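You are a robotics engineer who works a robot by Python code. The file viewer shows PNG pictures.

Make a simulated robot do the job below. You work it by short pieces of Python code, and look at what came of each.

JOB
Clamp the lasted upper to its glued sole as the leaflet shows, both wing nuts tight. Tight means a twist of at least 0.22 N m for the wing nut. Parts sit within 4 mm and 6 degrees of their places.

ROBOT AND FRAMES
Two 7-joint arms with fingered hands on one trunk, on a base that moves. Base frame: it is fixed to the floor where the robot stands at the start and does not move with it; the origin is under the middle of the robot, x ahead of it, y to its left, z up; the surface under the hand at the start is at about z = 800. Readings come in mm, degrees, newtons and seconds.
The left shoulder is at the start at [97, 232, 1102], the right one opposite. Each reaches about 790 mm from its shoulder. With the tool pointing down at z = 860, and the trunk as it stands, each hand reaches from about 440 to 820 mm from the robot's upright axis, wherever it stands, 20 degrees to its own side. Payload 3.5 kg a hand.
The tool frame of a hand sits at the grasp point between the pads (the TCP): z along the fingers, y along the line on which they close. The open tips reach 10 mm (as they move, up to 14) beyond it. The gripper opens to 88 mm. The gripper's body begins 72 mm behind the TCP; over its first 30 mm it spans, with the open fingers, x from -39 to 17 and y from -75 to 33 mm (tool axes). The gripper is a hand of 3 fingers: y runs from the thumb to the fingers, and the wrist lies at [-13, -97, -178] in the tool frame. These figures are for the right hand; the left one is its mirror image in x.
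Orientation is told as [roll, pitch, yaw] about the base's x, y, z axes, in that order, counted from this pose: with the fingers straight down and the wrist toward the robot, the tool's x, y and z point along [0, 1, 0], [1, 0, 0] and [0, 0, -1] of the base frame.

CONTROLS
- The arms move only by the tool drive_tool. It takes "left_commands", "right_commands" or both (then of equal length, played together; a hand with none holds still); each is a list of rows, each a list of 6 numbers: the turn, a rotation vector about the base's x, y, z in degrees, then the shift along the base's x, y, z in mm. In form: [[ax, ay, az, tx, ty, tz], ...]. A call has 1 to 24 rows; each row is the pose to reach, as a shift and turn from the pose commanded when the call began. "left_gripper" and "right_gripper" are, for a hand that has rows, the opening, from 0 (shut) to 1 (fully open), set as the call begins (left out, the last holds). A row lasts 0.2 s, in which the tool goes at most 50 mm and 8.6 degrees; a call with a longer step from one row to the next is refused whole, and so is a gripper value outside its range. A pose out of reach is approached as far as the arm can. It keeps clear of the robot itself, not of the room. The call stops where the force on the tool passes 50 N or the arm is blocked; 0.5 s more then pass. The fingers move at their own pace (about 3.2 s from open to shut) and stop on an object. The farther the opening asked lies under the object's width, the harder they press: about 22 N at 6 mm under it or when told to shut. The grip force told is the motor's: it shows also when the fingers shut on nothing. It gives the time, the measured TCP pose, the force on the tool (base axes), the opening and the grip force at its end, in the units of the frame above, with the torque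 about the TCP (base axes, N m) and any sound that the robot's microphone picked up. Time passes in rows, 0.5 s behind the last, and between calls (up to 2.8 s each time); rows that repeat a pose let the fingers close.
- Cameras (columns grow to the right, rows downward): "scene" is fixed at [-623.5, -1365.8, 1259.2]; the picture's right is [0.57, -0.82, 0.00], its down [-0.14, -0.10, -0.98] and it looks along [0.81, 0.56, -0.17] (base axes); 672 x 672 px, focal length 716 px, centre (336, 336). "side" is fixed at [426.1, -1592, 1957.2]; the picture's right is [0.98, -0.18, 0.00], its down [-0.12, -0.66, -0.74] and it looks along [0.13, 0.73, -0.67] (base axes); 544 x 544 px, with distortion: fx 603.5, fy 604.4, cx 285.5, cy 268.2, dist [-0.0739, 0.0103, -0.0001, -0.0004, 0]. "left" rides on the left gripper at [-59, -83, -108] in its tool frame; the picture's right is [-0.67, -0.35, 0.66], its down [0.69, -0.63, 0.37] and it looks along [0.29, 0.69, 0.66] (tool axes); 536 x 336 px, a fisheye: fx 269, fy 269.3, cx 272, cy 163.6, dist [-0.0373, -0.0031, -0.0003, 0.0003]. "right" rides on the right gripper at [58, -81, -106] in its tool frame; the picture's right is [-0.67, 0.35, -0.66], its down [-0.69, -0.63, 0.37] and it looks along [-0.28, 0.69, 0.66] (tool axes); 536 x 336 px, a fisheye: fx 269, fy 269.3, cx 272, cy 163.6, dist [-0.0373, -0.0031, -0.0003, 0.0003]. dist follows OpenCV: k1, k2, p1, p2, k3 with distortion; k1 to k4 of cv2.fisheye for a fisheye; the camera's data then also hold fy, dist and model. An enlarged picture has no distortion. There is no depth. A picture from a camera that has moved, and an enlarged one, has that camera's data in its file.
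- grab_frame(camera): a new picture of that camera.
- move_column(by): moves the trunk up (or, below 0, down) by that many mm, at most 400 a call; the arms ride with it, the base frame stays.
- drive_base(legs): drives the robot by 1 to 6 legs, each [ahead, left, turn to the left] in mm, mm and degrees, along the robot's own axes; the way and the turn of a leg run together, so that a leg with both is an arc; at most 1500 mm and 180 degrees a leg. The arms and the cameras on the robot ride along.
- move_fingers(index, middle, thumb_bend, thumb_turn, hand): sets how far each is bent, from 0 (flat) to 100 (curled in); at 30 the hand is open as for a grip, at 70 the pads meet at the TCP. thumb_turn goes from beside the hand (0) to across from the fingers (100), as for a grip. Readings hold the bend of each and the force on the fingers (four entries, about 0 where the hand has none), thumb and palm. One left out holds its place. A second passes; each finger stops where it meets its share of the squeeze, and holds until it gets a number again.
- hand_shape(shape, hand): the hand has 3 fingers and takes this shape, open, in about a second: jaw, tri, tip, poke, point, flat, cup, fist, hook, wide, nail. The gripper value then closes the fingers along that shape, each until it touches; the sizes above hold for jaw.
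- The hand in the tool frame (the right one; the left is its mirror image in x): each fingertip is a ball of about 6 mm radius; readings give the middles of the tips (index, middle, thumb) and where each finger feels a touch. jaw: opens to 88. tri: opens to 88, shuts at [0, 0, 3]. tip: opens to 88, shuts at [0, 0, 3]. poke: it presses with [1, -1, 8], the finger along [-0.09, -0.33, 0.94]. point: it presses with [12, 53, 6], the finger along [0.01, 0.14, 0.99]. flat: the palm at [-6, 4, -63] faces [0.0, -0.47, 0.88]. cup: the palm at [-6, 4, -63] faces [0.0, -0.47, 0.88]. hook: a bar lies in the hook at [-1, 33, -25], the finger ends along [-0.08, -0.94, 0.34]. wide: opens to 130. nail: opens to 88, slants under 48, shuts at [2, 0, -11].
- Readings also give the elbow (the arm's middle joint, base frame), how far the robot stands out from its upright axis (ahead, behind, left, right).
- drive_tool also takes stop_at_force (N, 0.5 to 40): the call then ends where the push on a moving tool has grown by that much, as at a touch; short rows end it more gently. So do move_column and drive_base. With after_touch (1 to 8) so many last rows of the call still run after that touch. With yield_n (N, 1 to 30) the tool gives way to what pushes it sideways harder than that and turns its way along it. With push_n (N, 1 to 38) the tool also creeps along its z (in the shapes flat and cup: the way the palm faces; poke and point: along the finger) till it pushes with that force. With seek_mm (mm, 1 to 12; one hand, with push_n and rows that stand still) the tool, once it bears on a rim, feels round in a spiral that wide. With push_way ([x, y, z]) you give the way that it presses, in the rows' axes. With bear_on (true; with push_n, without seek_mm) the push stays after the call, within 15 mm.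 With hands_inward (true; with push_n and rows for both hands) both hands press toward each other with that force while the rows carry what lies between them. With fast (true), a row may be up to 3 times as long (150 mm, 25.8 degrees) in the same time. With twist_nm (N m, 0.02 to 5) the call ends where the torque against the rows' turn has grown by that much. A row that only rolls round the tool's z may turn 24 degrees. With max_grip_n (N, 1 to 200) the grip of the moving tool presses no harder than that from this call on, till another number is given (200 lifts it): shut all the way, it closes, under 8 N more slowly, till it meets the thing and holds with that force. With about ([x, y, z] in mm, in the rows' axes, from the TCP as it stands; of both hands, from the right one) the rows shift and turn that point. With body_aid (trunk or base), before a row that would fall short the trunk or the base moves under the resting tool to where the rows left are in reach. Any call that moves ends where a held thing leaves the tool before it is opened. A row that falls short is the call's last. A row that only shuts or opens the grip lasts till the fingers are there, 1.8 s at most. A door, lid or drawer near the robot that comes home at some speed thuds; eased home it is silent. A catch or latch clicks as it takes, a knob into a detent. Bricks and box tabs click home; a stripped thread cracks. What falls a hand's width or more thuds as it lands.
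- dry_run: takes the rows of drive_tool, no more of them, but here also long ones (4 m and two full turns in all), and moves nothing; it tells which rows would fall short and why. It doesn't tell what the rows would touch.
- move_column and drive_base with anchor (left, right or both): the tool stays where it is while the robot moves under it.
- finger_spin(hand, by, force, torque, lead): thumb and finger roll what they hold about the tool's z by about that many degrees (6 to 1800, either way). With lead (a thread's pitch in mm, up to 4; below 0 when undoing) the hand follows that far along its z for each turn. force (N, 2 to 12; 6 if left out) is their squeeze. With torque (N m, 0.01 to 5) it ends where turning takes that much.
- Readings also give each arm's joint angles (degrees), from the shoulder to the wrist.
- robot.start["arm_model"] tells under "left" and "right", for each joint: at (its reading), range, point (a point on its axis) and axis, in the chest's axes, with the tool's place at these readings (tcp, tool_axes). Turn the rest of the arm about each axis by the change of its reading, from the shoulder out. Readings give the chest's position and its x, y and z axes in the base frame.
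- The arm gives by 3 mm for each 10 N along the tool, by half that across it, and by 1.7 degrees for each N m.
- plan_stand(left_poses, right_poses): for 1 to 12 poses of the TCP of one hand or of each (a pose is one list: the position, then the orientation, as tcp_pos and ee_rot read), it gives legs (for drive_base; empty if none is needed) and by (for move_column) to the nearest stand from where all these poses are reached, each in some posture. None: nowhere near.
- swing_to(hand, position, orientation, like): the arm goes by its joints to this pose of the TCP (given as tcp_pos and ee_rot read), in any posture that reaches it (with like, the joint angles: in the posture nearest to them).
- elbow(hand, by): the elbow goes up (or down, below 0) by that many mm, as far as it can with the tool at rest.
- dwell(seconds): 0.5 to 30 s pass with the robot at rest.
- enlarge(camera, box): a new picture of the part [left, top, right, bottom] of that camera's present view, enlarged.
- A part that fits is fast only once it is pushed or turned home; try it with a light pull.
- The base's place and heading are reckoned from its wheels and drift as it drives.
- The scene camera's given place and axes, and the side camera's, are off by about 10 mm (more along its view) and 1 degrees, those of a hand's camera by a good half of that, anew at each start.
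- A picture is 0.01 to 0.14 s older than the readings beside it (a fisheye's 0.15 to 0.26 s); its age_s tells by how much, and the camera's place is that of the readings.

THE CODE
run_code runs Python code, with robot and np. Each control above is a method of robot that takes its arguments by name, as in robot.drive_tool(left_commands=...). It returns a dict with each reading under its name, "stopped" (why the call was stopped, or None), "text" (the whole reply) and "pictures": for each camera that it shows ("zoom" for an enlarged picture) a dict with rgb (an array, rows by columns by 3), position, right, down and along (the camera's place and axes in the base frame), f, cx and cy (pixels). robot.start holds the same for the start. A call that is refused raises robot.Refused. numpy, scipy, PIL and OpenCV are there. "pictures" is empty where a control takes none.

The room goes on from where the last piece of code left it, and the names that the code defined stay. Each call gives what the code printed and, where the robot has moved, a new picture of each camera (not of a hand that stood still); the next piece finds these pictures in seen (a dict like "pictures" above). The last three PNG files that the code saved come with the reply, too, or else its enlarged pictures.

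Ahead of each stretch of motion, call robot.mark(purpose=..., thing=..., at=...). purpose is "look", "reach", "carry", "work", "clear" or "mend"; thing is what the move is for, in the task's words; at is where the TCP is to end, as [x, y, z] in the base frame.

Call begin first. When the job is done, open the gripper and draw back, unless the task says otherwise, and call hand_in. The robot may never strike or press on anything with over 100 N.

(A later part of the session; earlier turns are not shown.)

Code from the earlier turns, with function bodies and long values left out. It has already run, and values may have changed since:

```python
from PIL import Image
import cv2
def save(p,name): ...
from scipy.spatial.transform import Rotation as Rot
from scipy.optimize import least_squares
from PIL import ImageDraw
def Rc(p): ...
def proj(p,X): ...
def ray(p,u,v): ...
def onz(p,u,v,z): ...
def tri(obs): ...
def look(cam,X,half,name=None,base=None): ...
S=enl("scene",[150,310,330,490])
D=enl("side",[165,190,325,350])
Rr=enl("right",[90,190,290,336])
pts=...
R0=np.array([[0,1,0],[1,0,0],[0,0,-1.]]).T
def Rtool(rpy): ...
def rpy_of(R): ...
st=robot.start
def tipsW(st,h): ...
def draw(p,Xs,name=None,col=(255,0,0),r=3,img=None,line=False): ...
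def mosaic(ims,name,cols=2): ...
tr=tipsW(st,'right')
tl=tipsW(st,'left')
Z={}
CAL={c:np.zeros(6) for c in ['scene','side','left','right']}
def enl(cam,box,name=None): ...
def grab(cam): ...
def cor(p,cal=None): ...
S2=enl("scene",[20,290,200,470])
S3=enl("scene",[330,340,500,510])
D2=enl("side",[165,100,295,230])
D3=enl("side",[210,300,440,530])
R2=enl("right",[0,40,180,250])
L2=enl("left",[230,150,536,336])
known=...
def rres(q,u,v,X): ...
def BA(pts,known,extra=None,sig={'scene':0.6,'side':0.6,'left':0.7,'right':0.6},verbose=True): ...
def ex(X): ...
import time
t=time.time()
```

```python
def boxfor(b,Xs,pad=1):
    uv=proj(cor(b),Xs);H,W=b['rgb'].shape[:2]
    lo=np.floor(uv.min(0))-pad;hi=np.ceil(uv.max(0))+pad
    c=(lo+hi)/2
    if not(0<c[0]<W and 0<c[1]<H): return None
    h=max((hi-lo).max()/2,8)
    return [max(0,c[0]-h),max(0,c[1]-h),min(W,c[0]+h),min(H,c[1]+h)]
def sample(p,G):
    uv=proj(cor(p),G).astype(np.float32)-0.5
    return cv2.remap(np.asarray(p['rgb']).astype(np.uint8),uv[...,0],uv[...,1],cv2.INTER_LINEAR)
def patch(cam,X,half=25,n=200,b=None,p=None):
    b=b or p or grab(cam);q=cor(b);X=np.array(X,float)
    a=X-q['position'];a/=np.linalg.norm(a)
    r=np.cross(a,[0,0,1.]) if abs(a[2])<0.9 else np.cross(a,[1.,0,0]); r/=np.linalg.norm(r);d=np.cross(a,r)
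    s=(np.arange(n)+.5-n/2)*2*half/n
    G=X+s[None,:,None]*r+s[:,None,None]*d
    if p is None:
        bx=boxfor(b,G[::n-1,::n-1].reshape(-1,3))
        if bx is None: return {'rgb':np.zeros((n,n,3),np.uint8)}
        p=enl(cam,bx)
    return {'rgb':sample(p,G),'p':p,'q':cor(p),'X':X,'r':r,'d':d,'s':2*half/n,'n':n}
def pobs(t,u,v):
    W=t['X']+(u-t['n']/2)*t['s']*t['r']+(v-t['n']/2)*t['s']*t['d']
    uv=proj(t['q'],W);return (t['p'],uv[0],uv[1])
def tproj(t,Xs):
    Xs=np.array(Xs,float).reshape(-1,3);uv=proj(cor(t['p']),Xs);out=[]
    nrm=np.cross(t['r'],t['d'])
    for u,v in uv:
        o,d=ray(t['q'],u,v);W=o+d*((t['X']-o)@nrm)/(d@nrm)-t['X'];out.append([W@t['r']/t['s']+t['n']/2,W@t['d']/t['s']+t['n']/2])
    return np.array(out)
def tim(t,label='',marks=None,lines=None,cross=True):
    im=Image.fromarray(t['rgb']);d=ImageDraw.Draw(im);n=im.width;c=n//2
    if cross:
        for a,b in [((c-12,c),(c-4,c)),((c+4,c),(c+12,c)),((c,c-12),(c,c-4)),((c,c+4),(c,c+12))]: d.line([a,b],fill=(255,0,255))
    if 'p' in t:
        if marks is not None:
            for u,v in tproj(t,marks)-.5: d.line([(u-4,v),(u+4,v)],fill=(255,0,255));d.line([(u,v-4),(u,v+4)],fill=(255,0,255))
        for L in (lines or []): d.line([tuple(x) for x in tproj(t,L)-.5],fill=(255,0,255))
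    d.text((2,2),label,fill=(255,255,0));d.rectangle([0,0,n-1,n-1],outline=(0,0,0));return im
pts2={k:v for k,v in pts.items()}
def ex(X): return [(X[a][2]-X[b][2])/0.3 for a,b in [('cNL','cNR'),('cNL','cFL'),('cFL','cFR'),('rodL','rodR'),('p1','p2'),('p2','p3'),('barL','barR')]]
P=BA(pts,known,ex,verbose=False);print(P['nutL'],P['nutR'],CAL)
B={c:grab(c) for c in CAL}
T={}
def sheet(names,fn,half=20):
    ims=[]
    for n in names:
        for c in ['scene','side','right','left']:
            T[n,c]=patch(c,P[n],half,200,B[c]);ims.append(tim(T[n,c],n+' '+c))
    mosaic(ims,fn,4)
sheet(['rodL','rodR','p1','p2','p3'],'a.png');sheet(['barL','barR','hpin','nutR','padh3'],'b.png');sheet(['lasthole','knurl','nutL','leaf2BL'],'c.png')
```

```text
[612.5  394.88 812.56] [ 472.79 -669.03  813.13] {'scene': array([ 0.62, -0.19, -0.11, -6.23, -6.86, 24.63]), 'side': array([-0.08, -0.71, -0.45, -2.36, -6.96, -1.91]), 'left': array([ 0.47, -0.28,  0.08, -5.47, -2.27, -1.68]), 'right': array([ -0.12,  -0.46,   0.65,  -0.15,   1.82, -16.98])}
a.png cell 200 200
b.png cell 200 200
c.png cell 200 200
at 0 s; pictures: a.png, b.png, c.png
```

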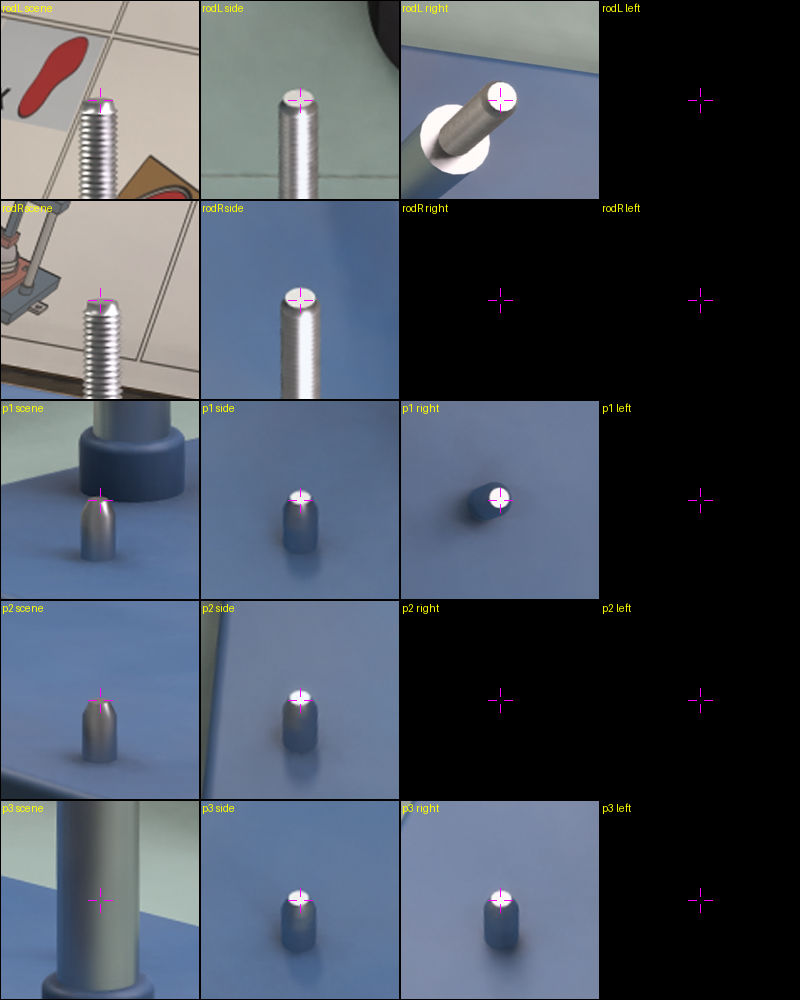

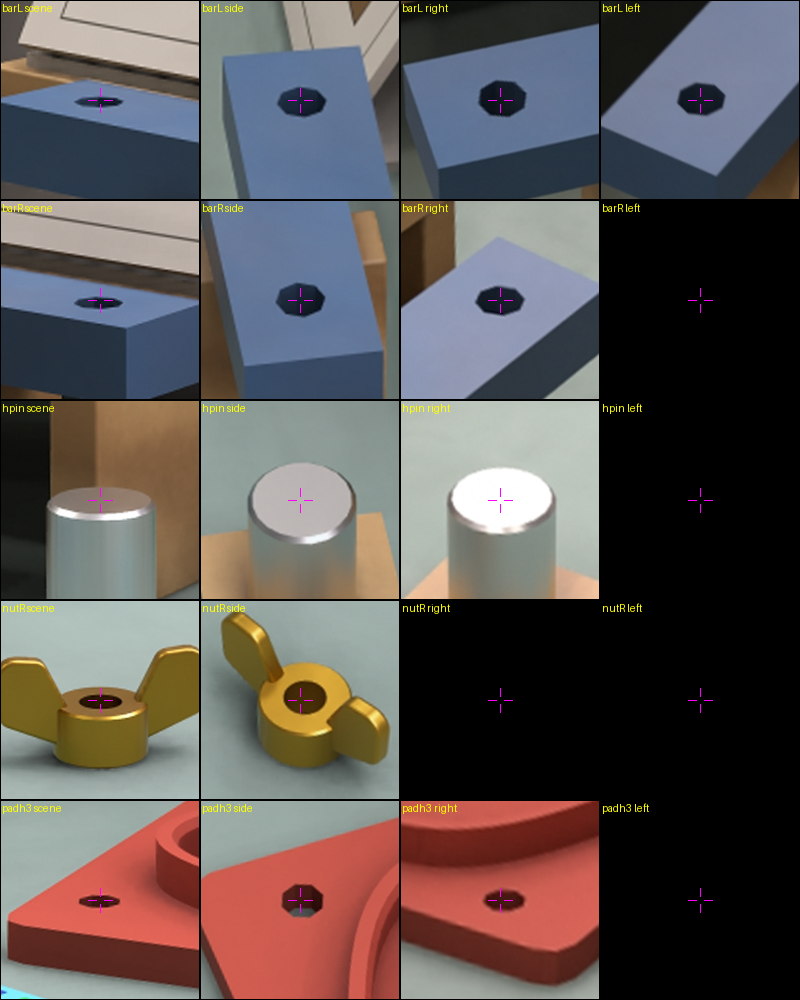

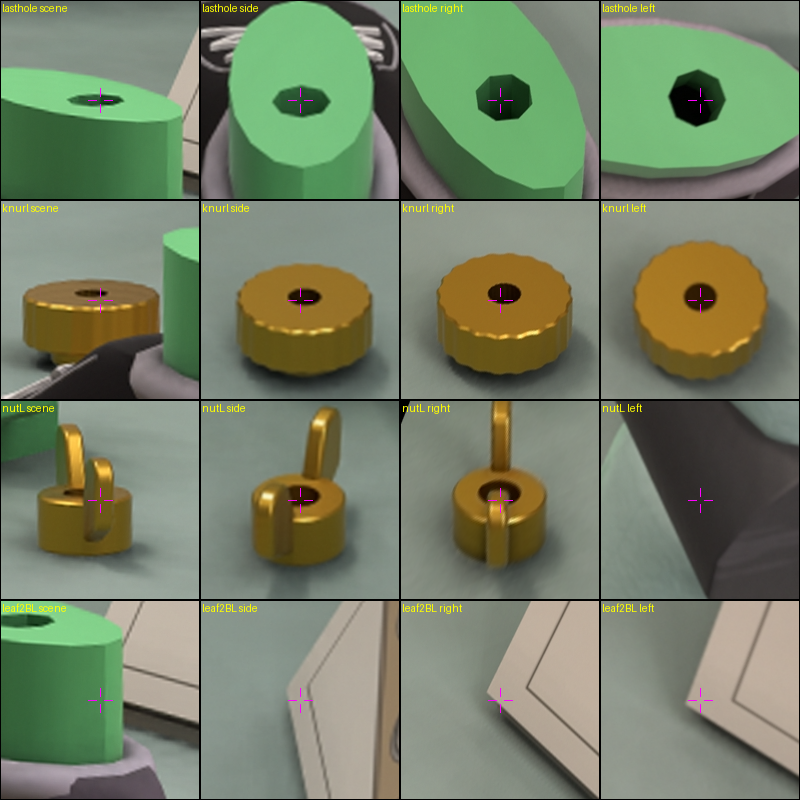

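```python
pk={'rodL':{'scene':(98.5,99.5),'side':(98.5,98.5),'right':(102,96.5)},
'rodR':{'scene':(102,100.5),'side':(100.5,98.5)},
'p1':{'scene':(98,98),'side':(100.5,97.5),'right':(99.5,97.5)},
'p2':{'scene':(99.5,100.5),'side':(100,97.5)},
'p3':{'side':(98.5,98.5),'right':(101,99)},
'barL':{'scene':(99,102),'side':(101.5,102),'right':(102.5,98.5),'left':(101,99.5)},
'barR':{'scene':(98.5,102.5),'side':(100.5,100),'right':(100,101)},
'hpin':{'scene':(101.5,100.5),'side':(102,99),'right':(101.5,97)},
'nutR':{'scene':(100.5,101.5),'side':(105,97.5)},
'padh3':{'scene':(99.5,101.5),'side':(102.5,101),'right':(104,100.5)},
'lasthole':{'scene':(95.5,100),'side':(101.5,101.5),'right':(103.5,97.5),'left':(97,98)},
'knurl':{'scene':(91,93),'side':(104.5,97),'right':(104.5,93.5),'left':(100.5,97)},
'nutL':{'scene':(85,92.5),'side':(99,94),'right':(99.5,93)},
'leaf2BL':{'side':(108,87),'right':(127,88),'left':(133,101)}}
ptsA={n:[pobs(T[n,c],*uv) for c,uv in d.items()] for n,d in pk.items()}
def ex(X): return [(X[a][2]-X[b][2])/0.2 for a,b in [('rodL','rodR'),('p1','p2'),('p2','p3'),('barL','barR'),('nutL','nutR')]]+[(np.linalg.norm(X['rodL']-X['rodR'])-np.linalg.norm(X['barL']-X['barR']))/0.2]
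sg={c:0.25 for c in CAL}
P=BA(ptsA,known,ex,sg)
ims=[]
for c,h,tt in [('scene','l',tl),('side','l',tl),('side','r',tr),('right','r',tr),('left','l',tl)]:
    for i in range(3):
        t=T[h+str(i),c]=patch(c,tt[i],20,200,B[c]);im=tim(t,h+str(i)+c);ImageDraw.Draw(im).ellipse([70,70,130,130],outline=(255,255,0));ims.append(im)
mosaic(ims,'a.png',3)
```

```text
{'scene': array([  0.79,  -0.24,  -0.13,  -7.04, -12.01,  23.22]), 'side': array([-0.09, -0.51, -0.5 ,  3.2 , -6.51, -2.  ]), 'left': array([ 0.66, -0.18,  0.04, -5.33, -3.05, -3.03]), 'right': array([ -0.19,  -0.39,   0.77,  -0.21,   2.23, -17.62])}
rodL [ 466.51 -226.91  986.2 ] [0.1, 0.1, 0.2]
rodR [ 454.21 -502.23  986.2 ] [0.1, 0.1]
p1 [ 426.86 -258.31  830.09] [0.1, 0.1, 0.1]
p2 [ 406.57 -422.32  830.06] [0.1, 0.1]
p3 [ 493.44 -471.26  830.05] [0.1, 0.1]
barL [ 660.83 -235.58  903.85] [0.0, 0.0, 0.0, 0.0]
barR [ 648.78 -510.92  903.87] [0.1, 0.0, 0.0]
hpin [ 643.81 -622.7   853.6 ] [0.1, 0.1, 0.1]
nutR [ 474.16 -668.59  812.97] [0.0, 0.0]
padh3 [ 757.88 -796.43  809.78] [0.1, 0.1, 0.1]
lasthole [514.58  69.16 881.66] [0.0, 0.1, 0.0, 0.1]
knurl [655.   316.13 815.84] [0.1, 0.1, 0.0, 0.1]
nutL [610.77 397.14 812.96] [0.1, 0.2, 0.1]
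leaf2BL [703.19 277.03 812.82] [0.1, 0.1, 0.1]
[0.8, 0.5, 0.7, 0.4, 0.9, 0.6, 1.0, 0.2, 1.4, 1.2, 0.4, 0.8]
a.png cell 200 200
at 0 s; pictures: a.png
```

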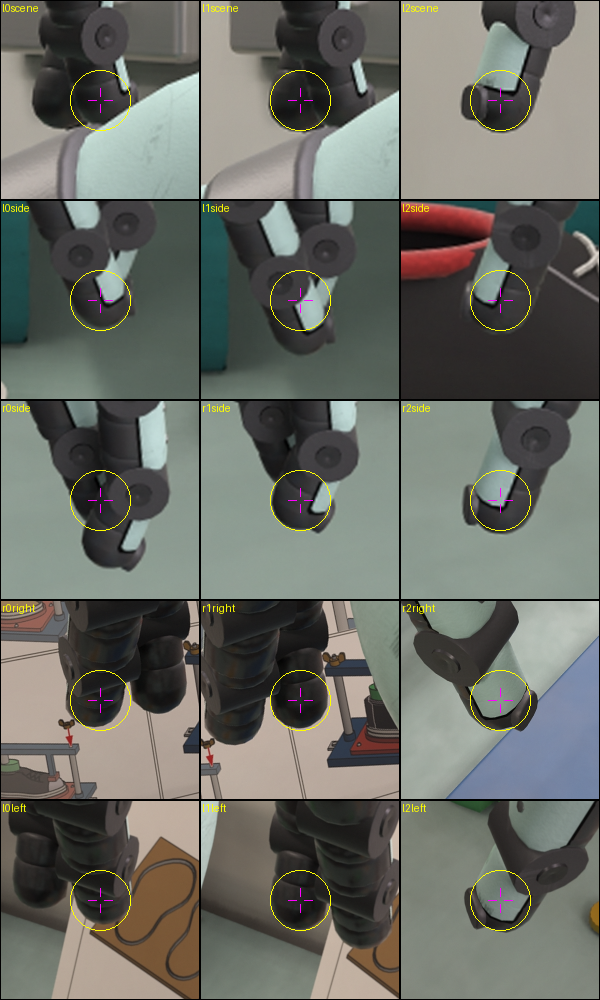

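```python
fk={('l1','scene'):(99,99),('l2','scene'):(102,96),('l0','side'):(100,99),('l2','side'):(97,99),('r1','side'):(101,101),('r2','side'):(100,103),
('r0','right'):(95,98),('r1','right'):(101,99),('r2','right'):(100,102),('l0','left'):(100,96),('l1','left'):(101,100),('l2','left'):(98,103)}
known=[pobs(T[k],*uv)+((tl if k[0][0]=='l' else tr)[int(k[0][1])],) for k,uv in fk.items()]
P=BA(ptsA,known,ex,sg)
def ortho(cam,c,z,hx,hy,s=0.4,p=None,b=None,grid=20,marks=None,lines=None,label=''):
    # picture: up=+x, right=-y
    nx=int(2*hx/s);ny=int(2*hy/s)
    xs=c[0]+hx-(np.arange(nx)+.5)*s;ys=c[1]+hy-(np.arange(ny)+.5)*s
    G=np.stack([xs[:,None]+0*ys,ys[None,:]+0*xs[:,None],np.full((nx,ny),float(z))],-1)
    if p is None:
        b=b or grab(cam);p=enl(cam,boxfor(b,G[::nx-1,::ny-1].reshape(-1,3)))
    raw=sample(p,G);im=Image.fromarray(raw);d=ImageDraw.Draw(im)
    px=lambda X:((c[1]+hy-X[1])/s-.5,(c[0]+hx-X[0])/s-.5)
    if grid:
        for x in np.arange(np.ceil((c[0]-hx)/grid)*grid,c[0]+hx,grid):
            v=px((x,0))[1];d.line([(0,v),(8,v)],fill=(255,255,0));d.text((10,v-5),'%d'%x,fill=(255,255,0))
        for y in np.arange(np.ceil((c[1]-hy)/grid)*grid,c[1]+hy,grid):
            u=px((0,y))[0];d.line([(u,0),(u,8)],fill=(255,255,0));d.text((u-10,10),'%d'%y,fill=(255,255,0))
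    for X in (marks if marks is not None else []):
        u,v=px(X);d.line([(u-4,v),(u+4,v)],fill=(255,0,255));d.line([(u,v-4),(u,v+4)],fill=(255,0,255))
    for L in (lines or []): d.line([px(X) for X in L],fill=(0,255,255))
    d.text((30,nx-12),label+' %s z=%g'%(cam,z),fill=(255,255,0))
    im.info2=dict(G=G,raw=raw,p=p,xy=lambda u,v:np.array([c[0]+hx-v*s,c[1]+hy-u*s,z]))
    return im
o1=ortho('side',(790,-900),809.8,85,140);o2=ortho('scene',(790,-900),809.8,85,140);o3=ortho('right',(790,-900),809.8,85,140)
mosaic([o1,o2,o3],'a.png',1)
mosaic([ortho(c,(470,-95),823,110,60) for c in ['side','right','left','scene']],'b.png',4)
mosaic([ortho(c,(520,115),803,60,110) for c in ['side','right','left','scene']],'c.png',2)
```

```text
{'scene': array([  0.78,  -0.27,  -0.12,  -7.58, -11.21,  21.97]), 'side': array([-0.09, -0.55, -0.51,  2.31, -5.84, -3.08]), 'left': array([ 0.6 , -0.15,  0.04, -5.26, -2.74, -2.97]), 'right': array([ -0.2 ,  -0.43,   0.73,  -0.42,   2.55, -17.56])}
rodL [ 466.55 -227.07  985.83] [0.1, 0.1, 0.1]
rodR [ 454.12 -502.57  985.82] [0.1, 0.1]
p1 [ 426.94 -258.46  829.59] [0.1, 0.1, 0.1]
p2 [ 406.54 -422.57  829.57] [0.1, 0.1]
p3 [ 493.44 -471.58  829.56] [0.0, 0.0]
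barL [ 661.06 -235.88  903.5 ] [0.0, 0.0, 0.0, 0.0]
barR [ 648.82 -511.4   903.53] [0.1, 0.0, 0.0]
hpin [ 643.81 -623.25  853.21] [0.1, 0.1, 0.1]
nutR [ 474.03 -669.06  812.49] [0.0, 0.0]
padh3 [ 757.87 -797.17  809.43] [0.1, 0.1, 0.1]
lasthole [514.89  69.22 881.2 ] [0.1, 0.1, 0.1, 0.1]
knurl [655.64 316.36 815.36] [0.1, 0.1, 0.0, 0.1]
nutL [611.42 397.44 812.47] [0.1, 0.2, 0.1]
leaf2BL [703.86 277.19 812.37] [0.1, 0.1, 0.1]
[0.0, 0.8, 0.4, 0.3, 0.6, 0.9, 0.8, 0.4, 0.6, 0.8, 0.1, 0.8]
a.png cell 700 425
Traceback (most recent call last):
  File "code11", line 28, in <module>
    mosaic([ortho(c,(470,-95),823,110,60) for c in ['side','right','left','scene']],'b.png',4)
            ~~~~~^^^^^^^^^^^^^^^^^^^^^^^^
  File "code11", line 12, in ortho
    b=b or grab(cam);p=enl(cam,boxfor(b,G[::nx-1,::ny-1].reshape(-1,3)))
                       ~~~^^^^^^^^^^^^^^^^^^^^^^^^^^^^^^^^^^^^^^^^^^^^^^
  File "code8", line 5, in enl
    r=robot.enlarge(camera=cam,box=[int(b) for b in box]); p=dict(r['pictures']['zoom']); p['cam']=cam
                                                    ^^^
TypeError: 'NoneType' object is not iterable
at 0 s; pictures: a.png
```

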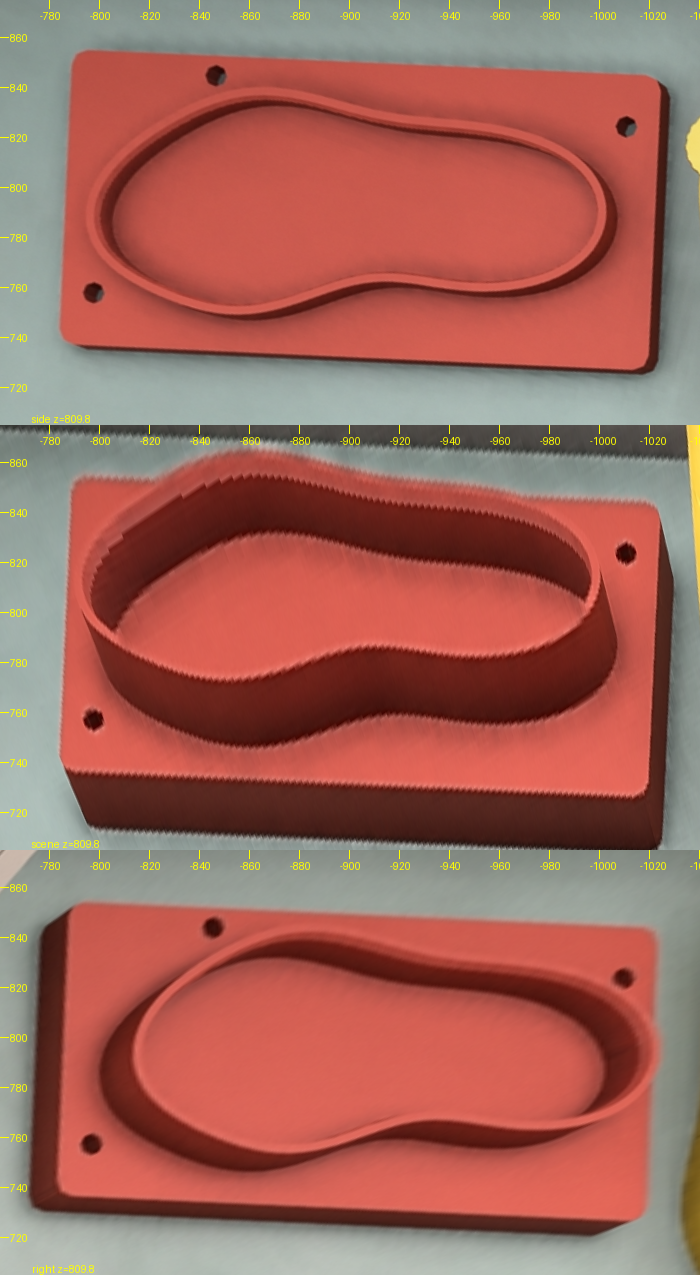

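```python
def boxfor(b,Xs,pad=1):
    uv=proj(cor(b),Xs);H,W=b['rgb'].shape[:2]
    lo=np.floor(uv.min(0))-pad;hi=np.ceil(uv.max(0))+pad
    c=(lo+hi)/2
    h=max((hi-lo).max()/2,8)
    bx=[max(0,c[0]-h),max(0,c[1]-h),min(W,c[0]+h),min(H,c[1]+h)]
    if bx[2]-bx[0]<8 or bx[3]-bx[1]<8: return None
    return bx
mosaic([ortho(c,(485,-85),823,115,60,0.3) for c in ['side','right','scene']],'b.png',3)
mosaic([ortho(c,(520,115),802.5,60,120) for c in ['side','right','left','scene']],'c.png',2)
mosaic([tim(patch(c,[525,115,840],120,500),c,cross=False) for c in ['side','right','left','scene']],'a.png',2)
```

```text
b.png cell 400 766
c.png cell 600 300
a.png cell 500 500
at 0 s; pictures: b.png, c.png, a.png
```

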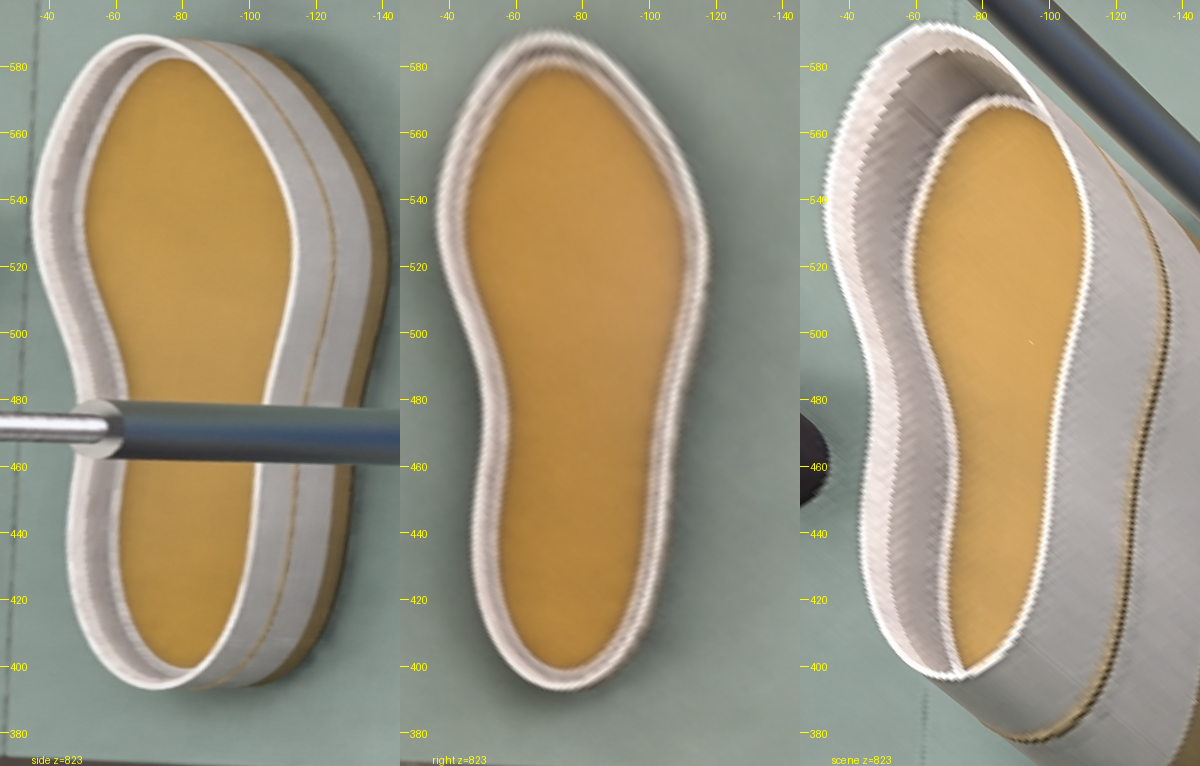

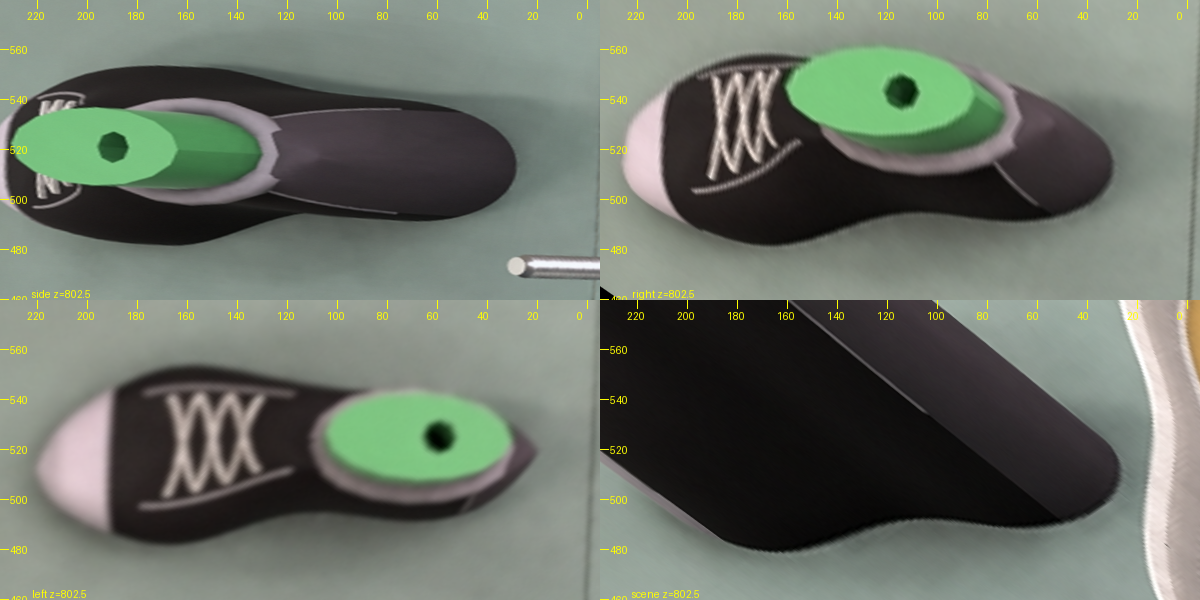

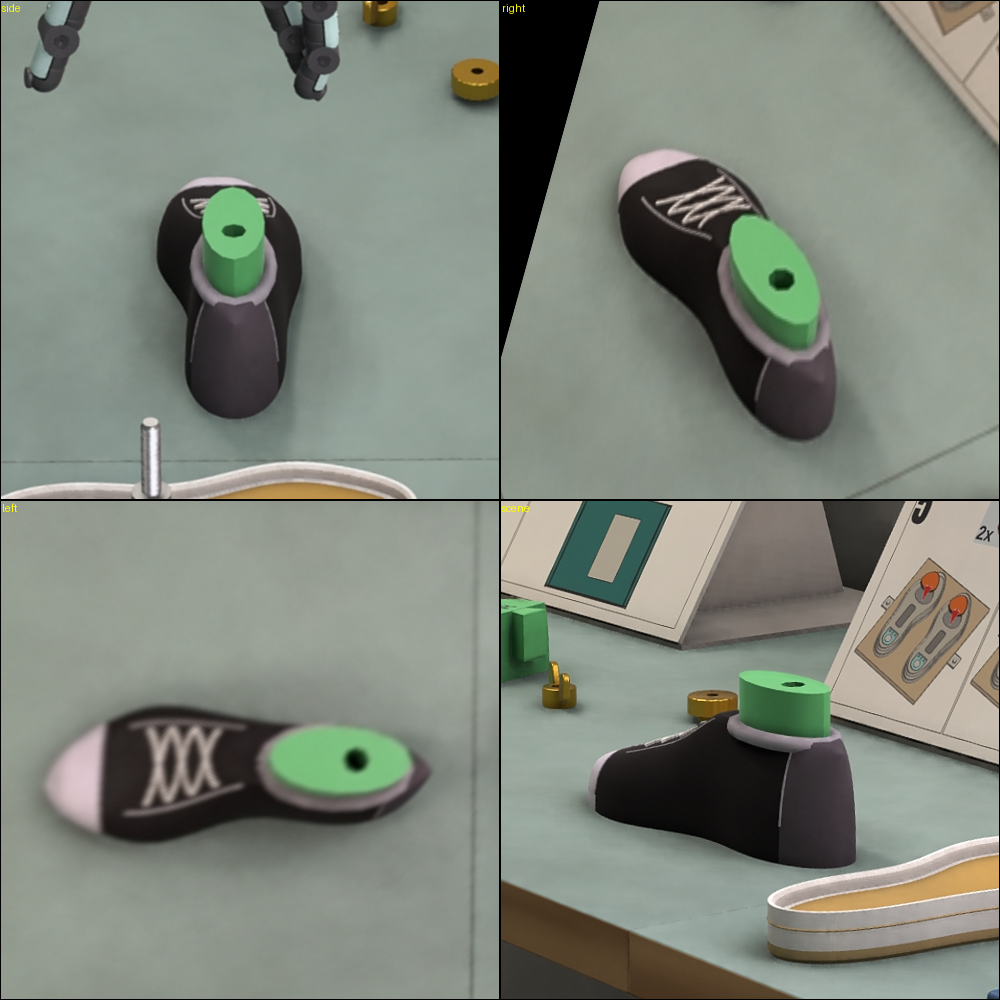

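```python
oP=ortho('side',(791,-904),817.4,65,125,0.25);oP2=ortho('right',(791,-904),817.4,65,125,0.25);oP3=ortho('scene',(791,-904),817.4,65,125,0.25)
mosaic([oP,oP2,oP3],'a.png',1)
oS=[ortho(c,(490,-77),825.3,110,50,0.25) for c in ['side','right','scene']];mosaic(oS,'b.png',3)
oU=[ortho(c,(516,80),881.2,30,50,0.2) for c in ['side','right','left','scene']];mosaic(oU,'c.png',2)
```

```text
a.png cell 1000 520
b.png cell 400 880
c.png cell 500 300
at 0 s; pictures: a.png, b.png, c.png
```

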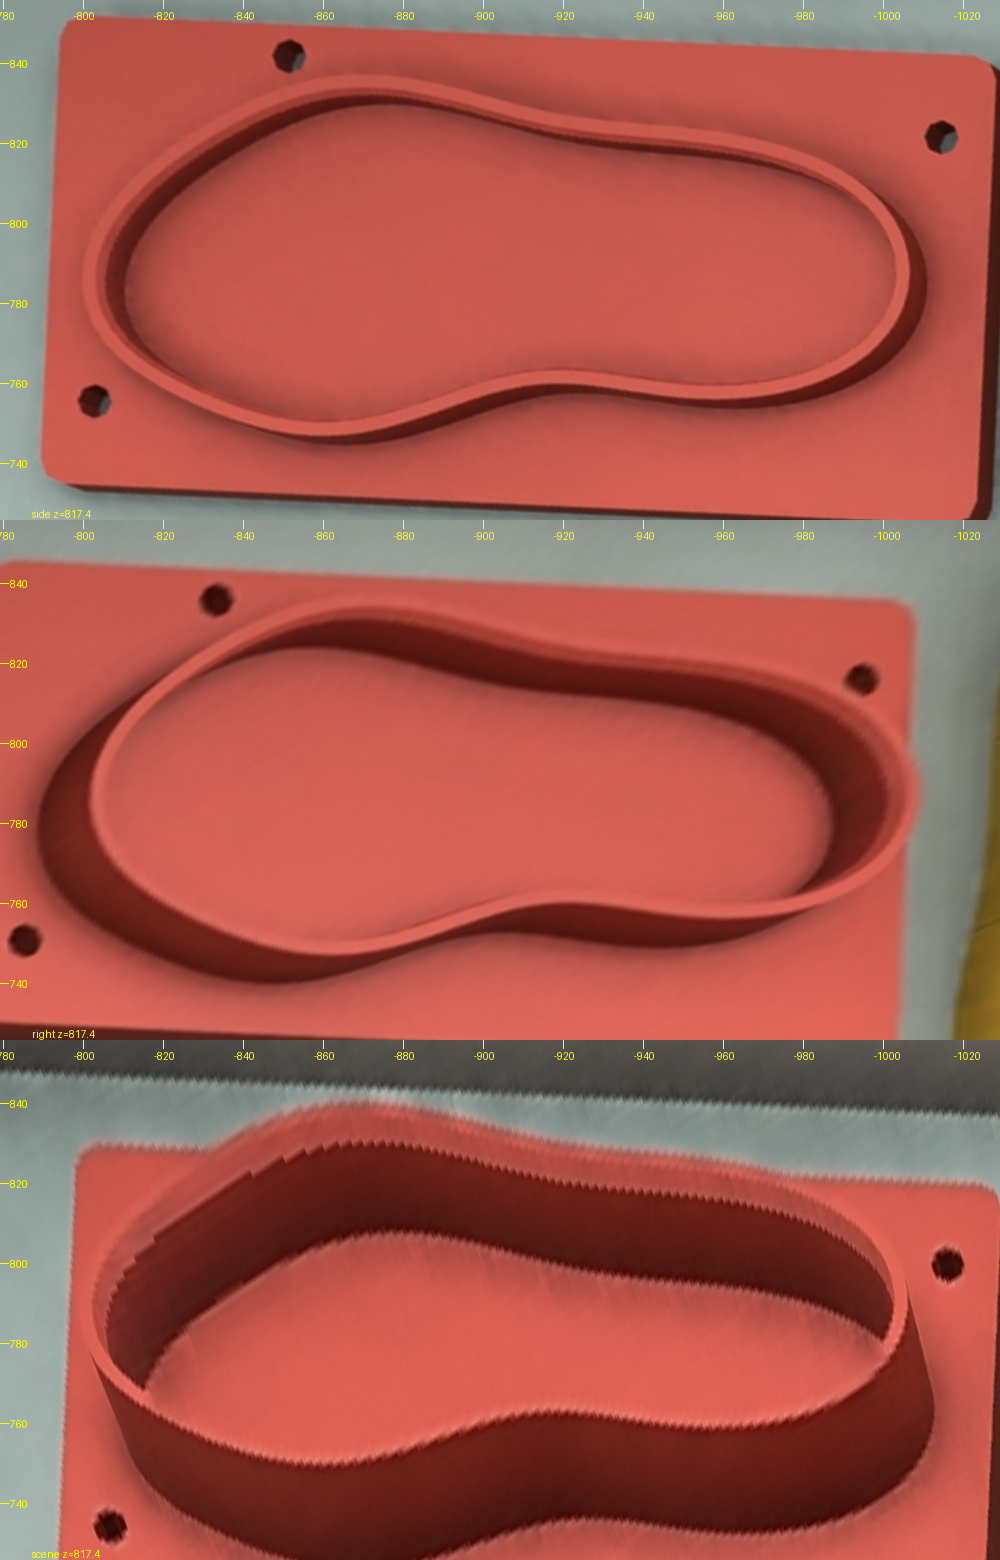

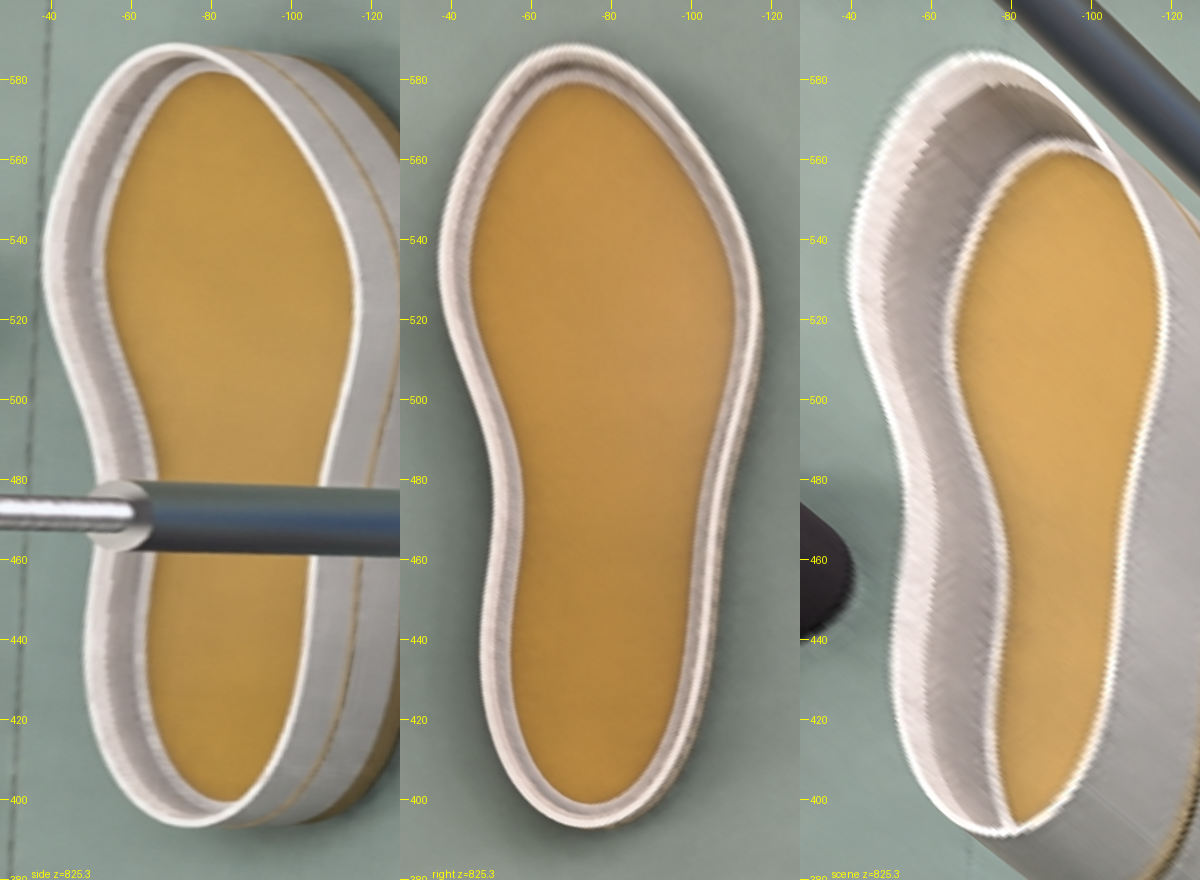

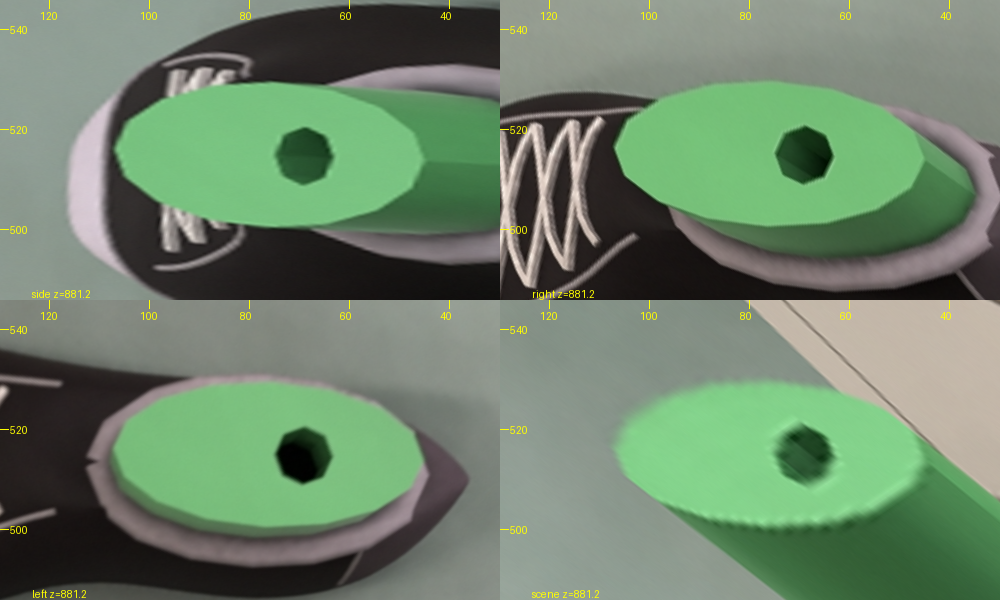

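```python
ZT=801.3
o=ortho('right',(490,-77),824.8,110,50,0.25);raw=o.info2['raw'].astype(int)
m=((raw[...,0]-raw[...,1])>2)&(raw[...,0]>150)
m=cv2.morphologyEx(m.astype(np.uint8),cv2.MORPH_CLOSE,np.ones((3,3),np.uint8))
cs,_=cv2.findContours(m,cv2.RETR_EXTERNAL,cv2.CHAIN_APPROX_NONE);c=max(cs,key=len)[:,0]
solW=np.array([o.info2['xy'](u+.5,v+.5) for u,v in c])
o=ortho('right',(490,-77),815,110,50,0.25);raw=o.info2['raw'].astype(int)
m=((raw[...,0]-raw[...,2])>55).astype(np.uint8)
cs,_=cv2.findContours(m,cv2.RETR_EXTERNAL,cv2.CHAIN_APPROX_NONE);c=max(cs,key=len)[:,0]
glueW=np.array([o.info2['xy'](u+.5,v+.5) for u,v in c])
from scipy.ndimage import gaussian_filter1d
JA=-2.58
def Rz(a): return Rot.from_euler('z',a,degrees=True).as_matrix()
# shoe frame: x toward toe, y left
sm=gaussian_filter1d(solW,12,axis=0,mode='wrap')[::12]
loc=(sm-[491,-77,824.8])@Rz(JA);print(loc.min(0),loc.max(0))
gl=(gaussian_filter1d(glueW,12,axis=0,mode='wrap')[::12]-[491,-77,815])@Rz(JA);print(gl.min(0),gl.max(0))
print('heel mid',(gl[(gl[:,0]<-60)][:,1].min()+gl[(gl[:,0]<-60)][:,1].max())/2)
def offs(L,d):
    t=np.roll(L,-1,0)-np.roll(L,1,0);n=np.stack([t[:,1],-t[:,0],0*t[:,0]],1);n/=np.linalg.norm(n,axis=1)[:,None]
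    if (n*(L-L.mean(0))).sum()<0:n=-n
    return L+d*n
def place(L,c,a): 
    W=L@Rz(a).T+np.array(c,float);return np.vstack([W,W[:1]])
SOLE=np.array([491,-77,ZT])
PAD=np.array([791,-904,ZT])
ims=[ortho('side',(791,-904),809.4,65,125,0.25,lines=[place(offs(gl,8.5),PAD,JA+90),place(offs(gl,12.5),PAD,JA+90)]),
ortho('side',(516,122),ZT,50,125,0.25,lines=[place(offs(gl,3.5),[517.5,122,0],JA+90)]),
ortho('left',(516,122),ZT,50,125,0.25,lines=[place(offs(gl,3.5),[517.5,122,0],JA+90)])]
mosaic(ims,'a.png',1)
mosaic([ortho('side',(490,-77),824.8,110,50,0.25,lines=[place(offs(gl,7.5),SOLE,JA)]),ortho('right',(490,-77),824.8,110,50,0.25,lines=[place(offs(gl,7.5),SOLE,JA)]),ortho('side',(490,-77),ZT,110,50,0.25,lines=[place(offs(gl,7.5),SOLE,JA)]),ortho('side',(490,-77),815,110,50,0.25,lines=[place(gl,SOLE,JA)])],'b.png',4)
mosaic([tim(patch(c,[655,-373,870],170,640),c,cross=False) for c in ['side','scene']],'c.png',2)
```

```text
[-97.71 -38.93   0.  ] [97.33 42.28  0.  ]
[-91.34 -31.35   0.  ] [92.41 36.88  0.  ]
heel mid 0.2683194174162562
a.png cell 1000 520
b.png cell 400 880
c.png cell 640 640
at 0 s; pictures: a.png, b.png, c.png
```

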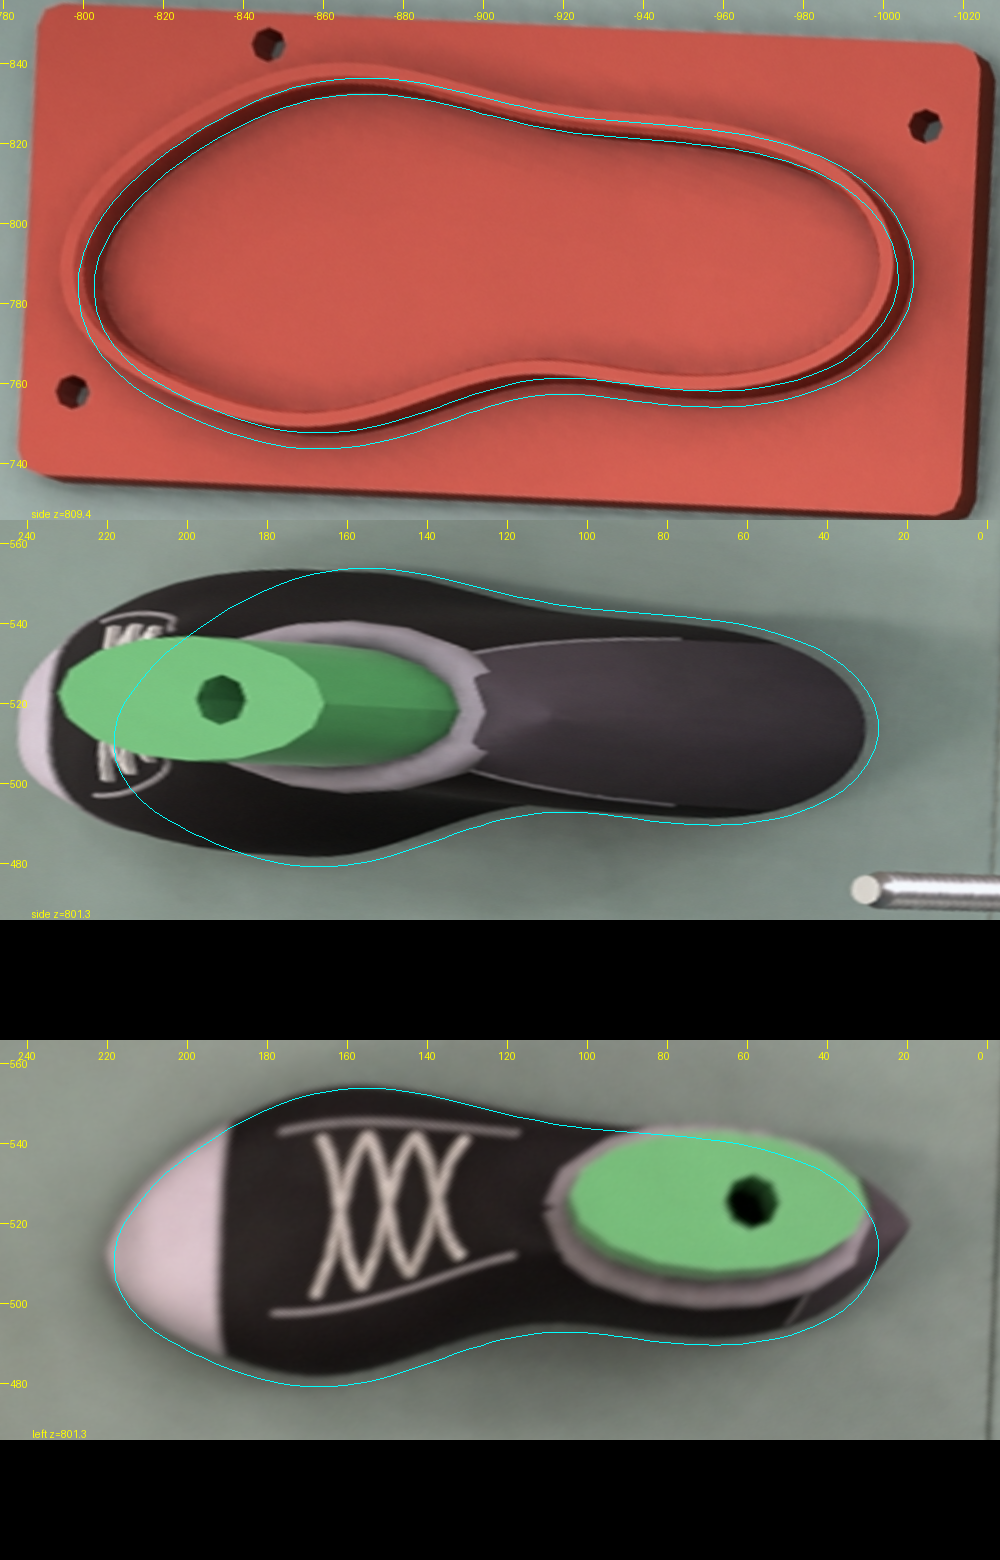

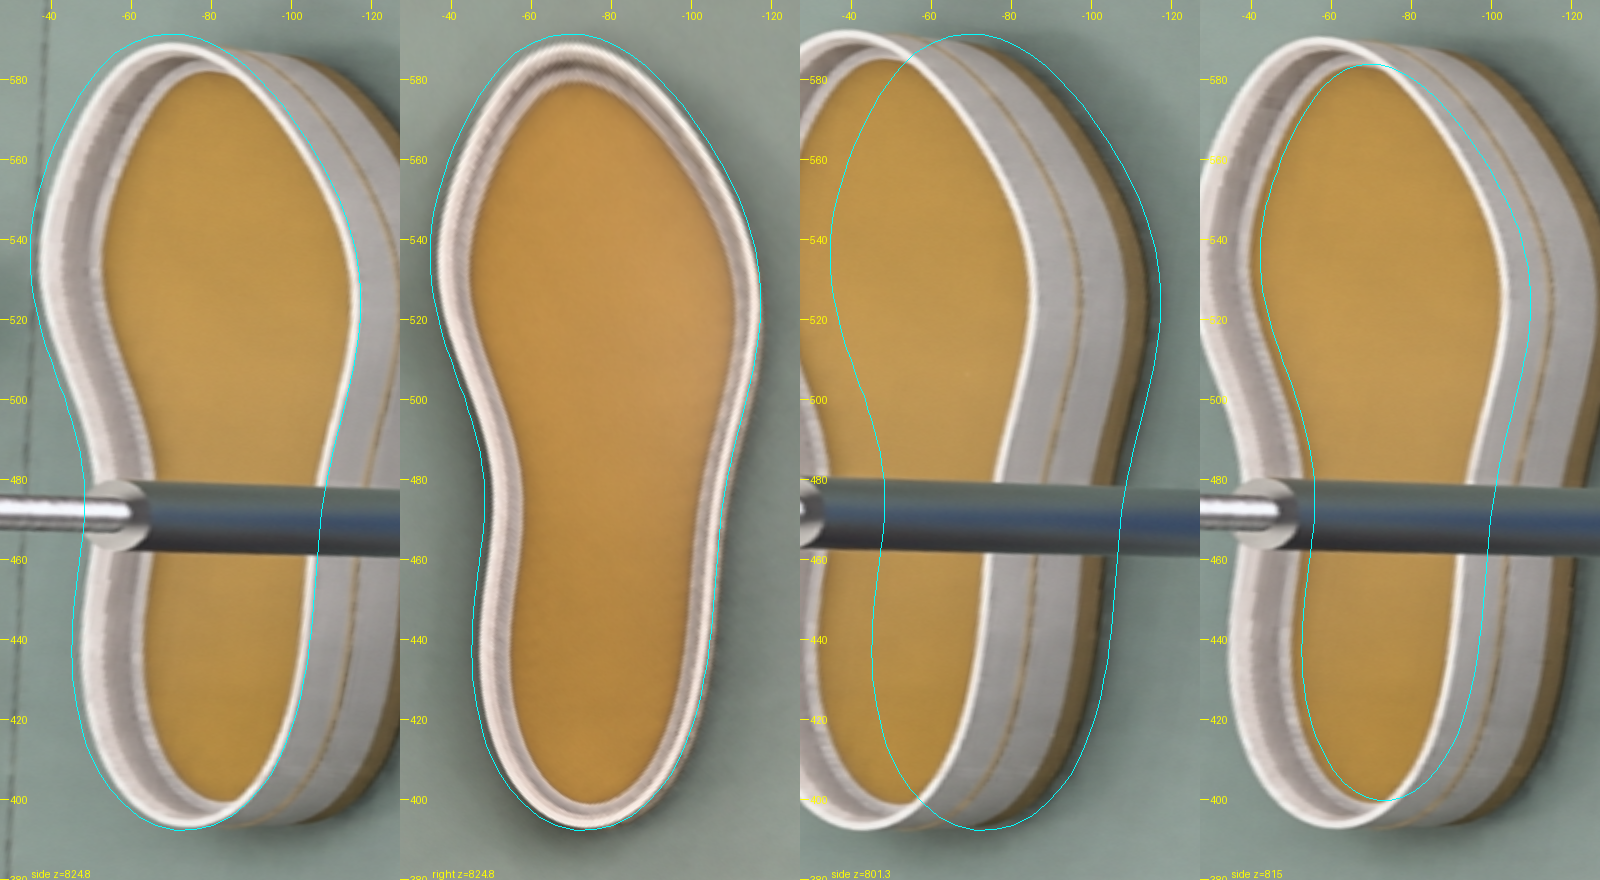

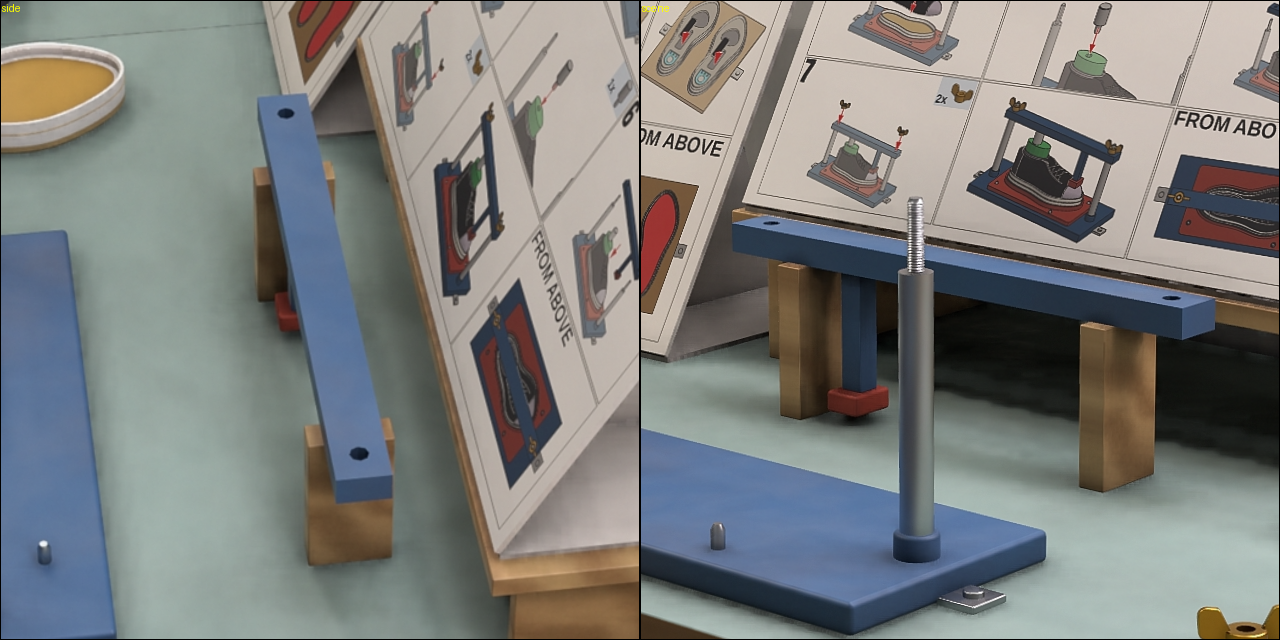

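```python
SOLE=np.array([490.9,-76.5,ZT]);UPP=np.array([517.2,124.5,ZT]);JIG=(P['rodL']+P['rodR'])/2;JIG[2]=817.4
GL=gl+np.array([-0.65,-1.65,0])
def rows_to(p0,R0_,poses):
    return [list(Rot.from_matrix(R@R0_.T).as_rotvec(degrees=True))+list(np.array(p)-p0) for p,R in poses]
def Y(a): return Rtool([0,0,a])
def dry(h,poses,s=None):
    s=s or st
    rows=rows_to(np.array(s[h+'_tcp_pos']),Rtool(s[h+'_ee_rot']),poses)
    r=robot.dry_run(**{h+'_commands':[[float(x) for x in w] for w in rows]});return r
r=dry('right',[([791,-230,900],Y(-2.6)),([791,-230,818],Y(-2.6)),([791,-230,900],Y(-2.6)),([600,-150,1050],Y(60)),([460,-60,1050],Y(120)),([460,-60,1050],Y(177.4)),([460,-60,835],Y(177.4))])
print(r['text']);print([k for k in r])
print(robot.plan_stand(right_poses=[[791,-910,818,0,0,-2.6]])['text'])
print(robot.plan_stand(right_poses=[[460,-360,835,0,0,177.4]])['text'])
print(robot.plan_stand(left_poses=[[460,-350,860,0,0,177.4],[517,110,830,0,0,-2.6]])['text'])
mosaic([enl('side',[0,180,260,440]),enl('scene',[0,370,300,670])],'a.png')
```

```text
right hand would fall short: row 1, 2, 3, 4, 5, 6, 7 (row 1: joint 7 at its end (1 is at the shoulder); short by 18.0 mm and 0.0 degrees; another posture of the arm reaches the last pose; with body_aid the robot looks for a place from which the rows are in reach)
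right fingertips at the last pose, as now bent (base frame): [[409.0, -63.0, 833.0], [409.0, -49.0, 832.0], [509.0, -63.0, 834.0]]
['stopped', 'text', 'right hand would fall short', 'right fingertips at the last pose, as now bent (base frame)', 'pictures']
legs: [[225.0, -450.0, 0.0]]
by: 0.0
legs: []
by: -100.0
legs: [[150.0, -300.0, 0.0]]
by: 0.0
a.png cell 672 672
at 0 s; pictures: scene, side, a.png
```

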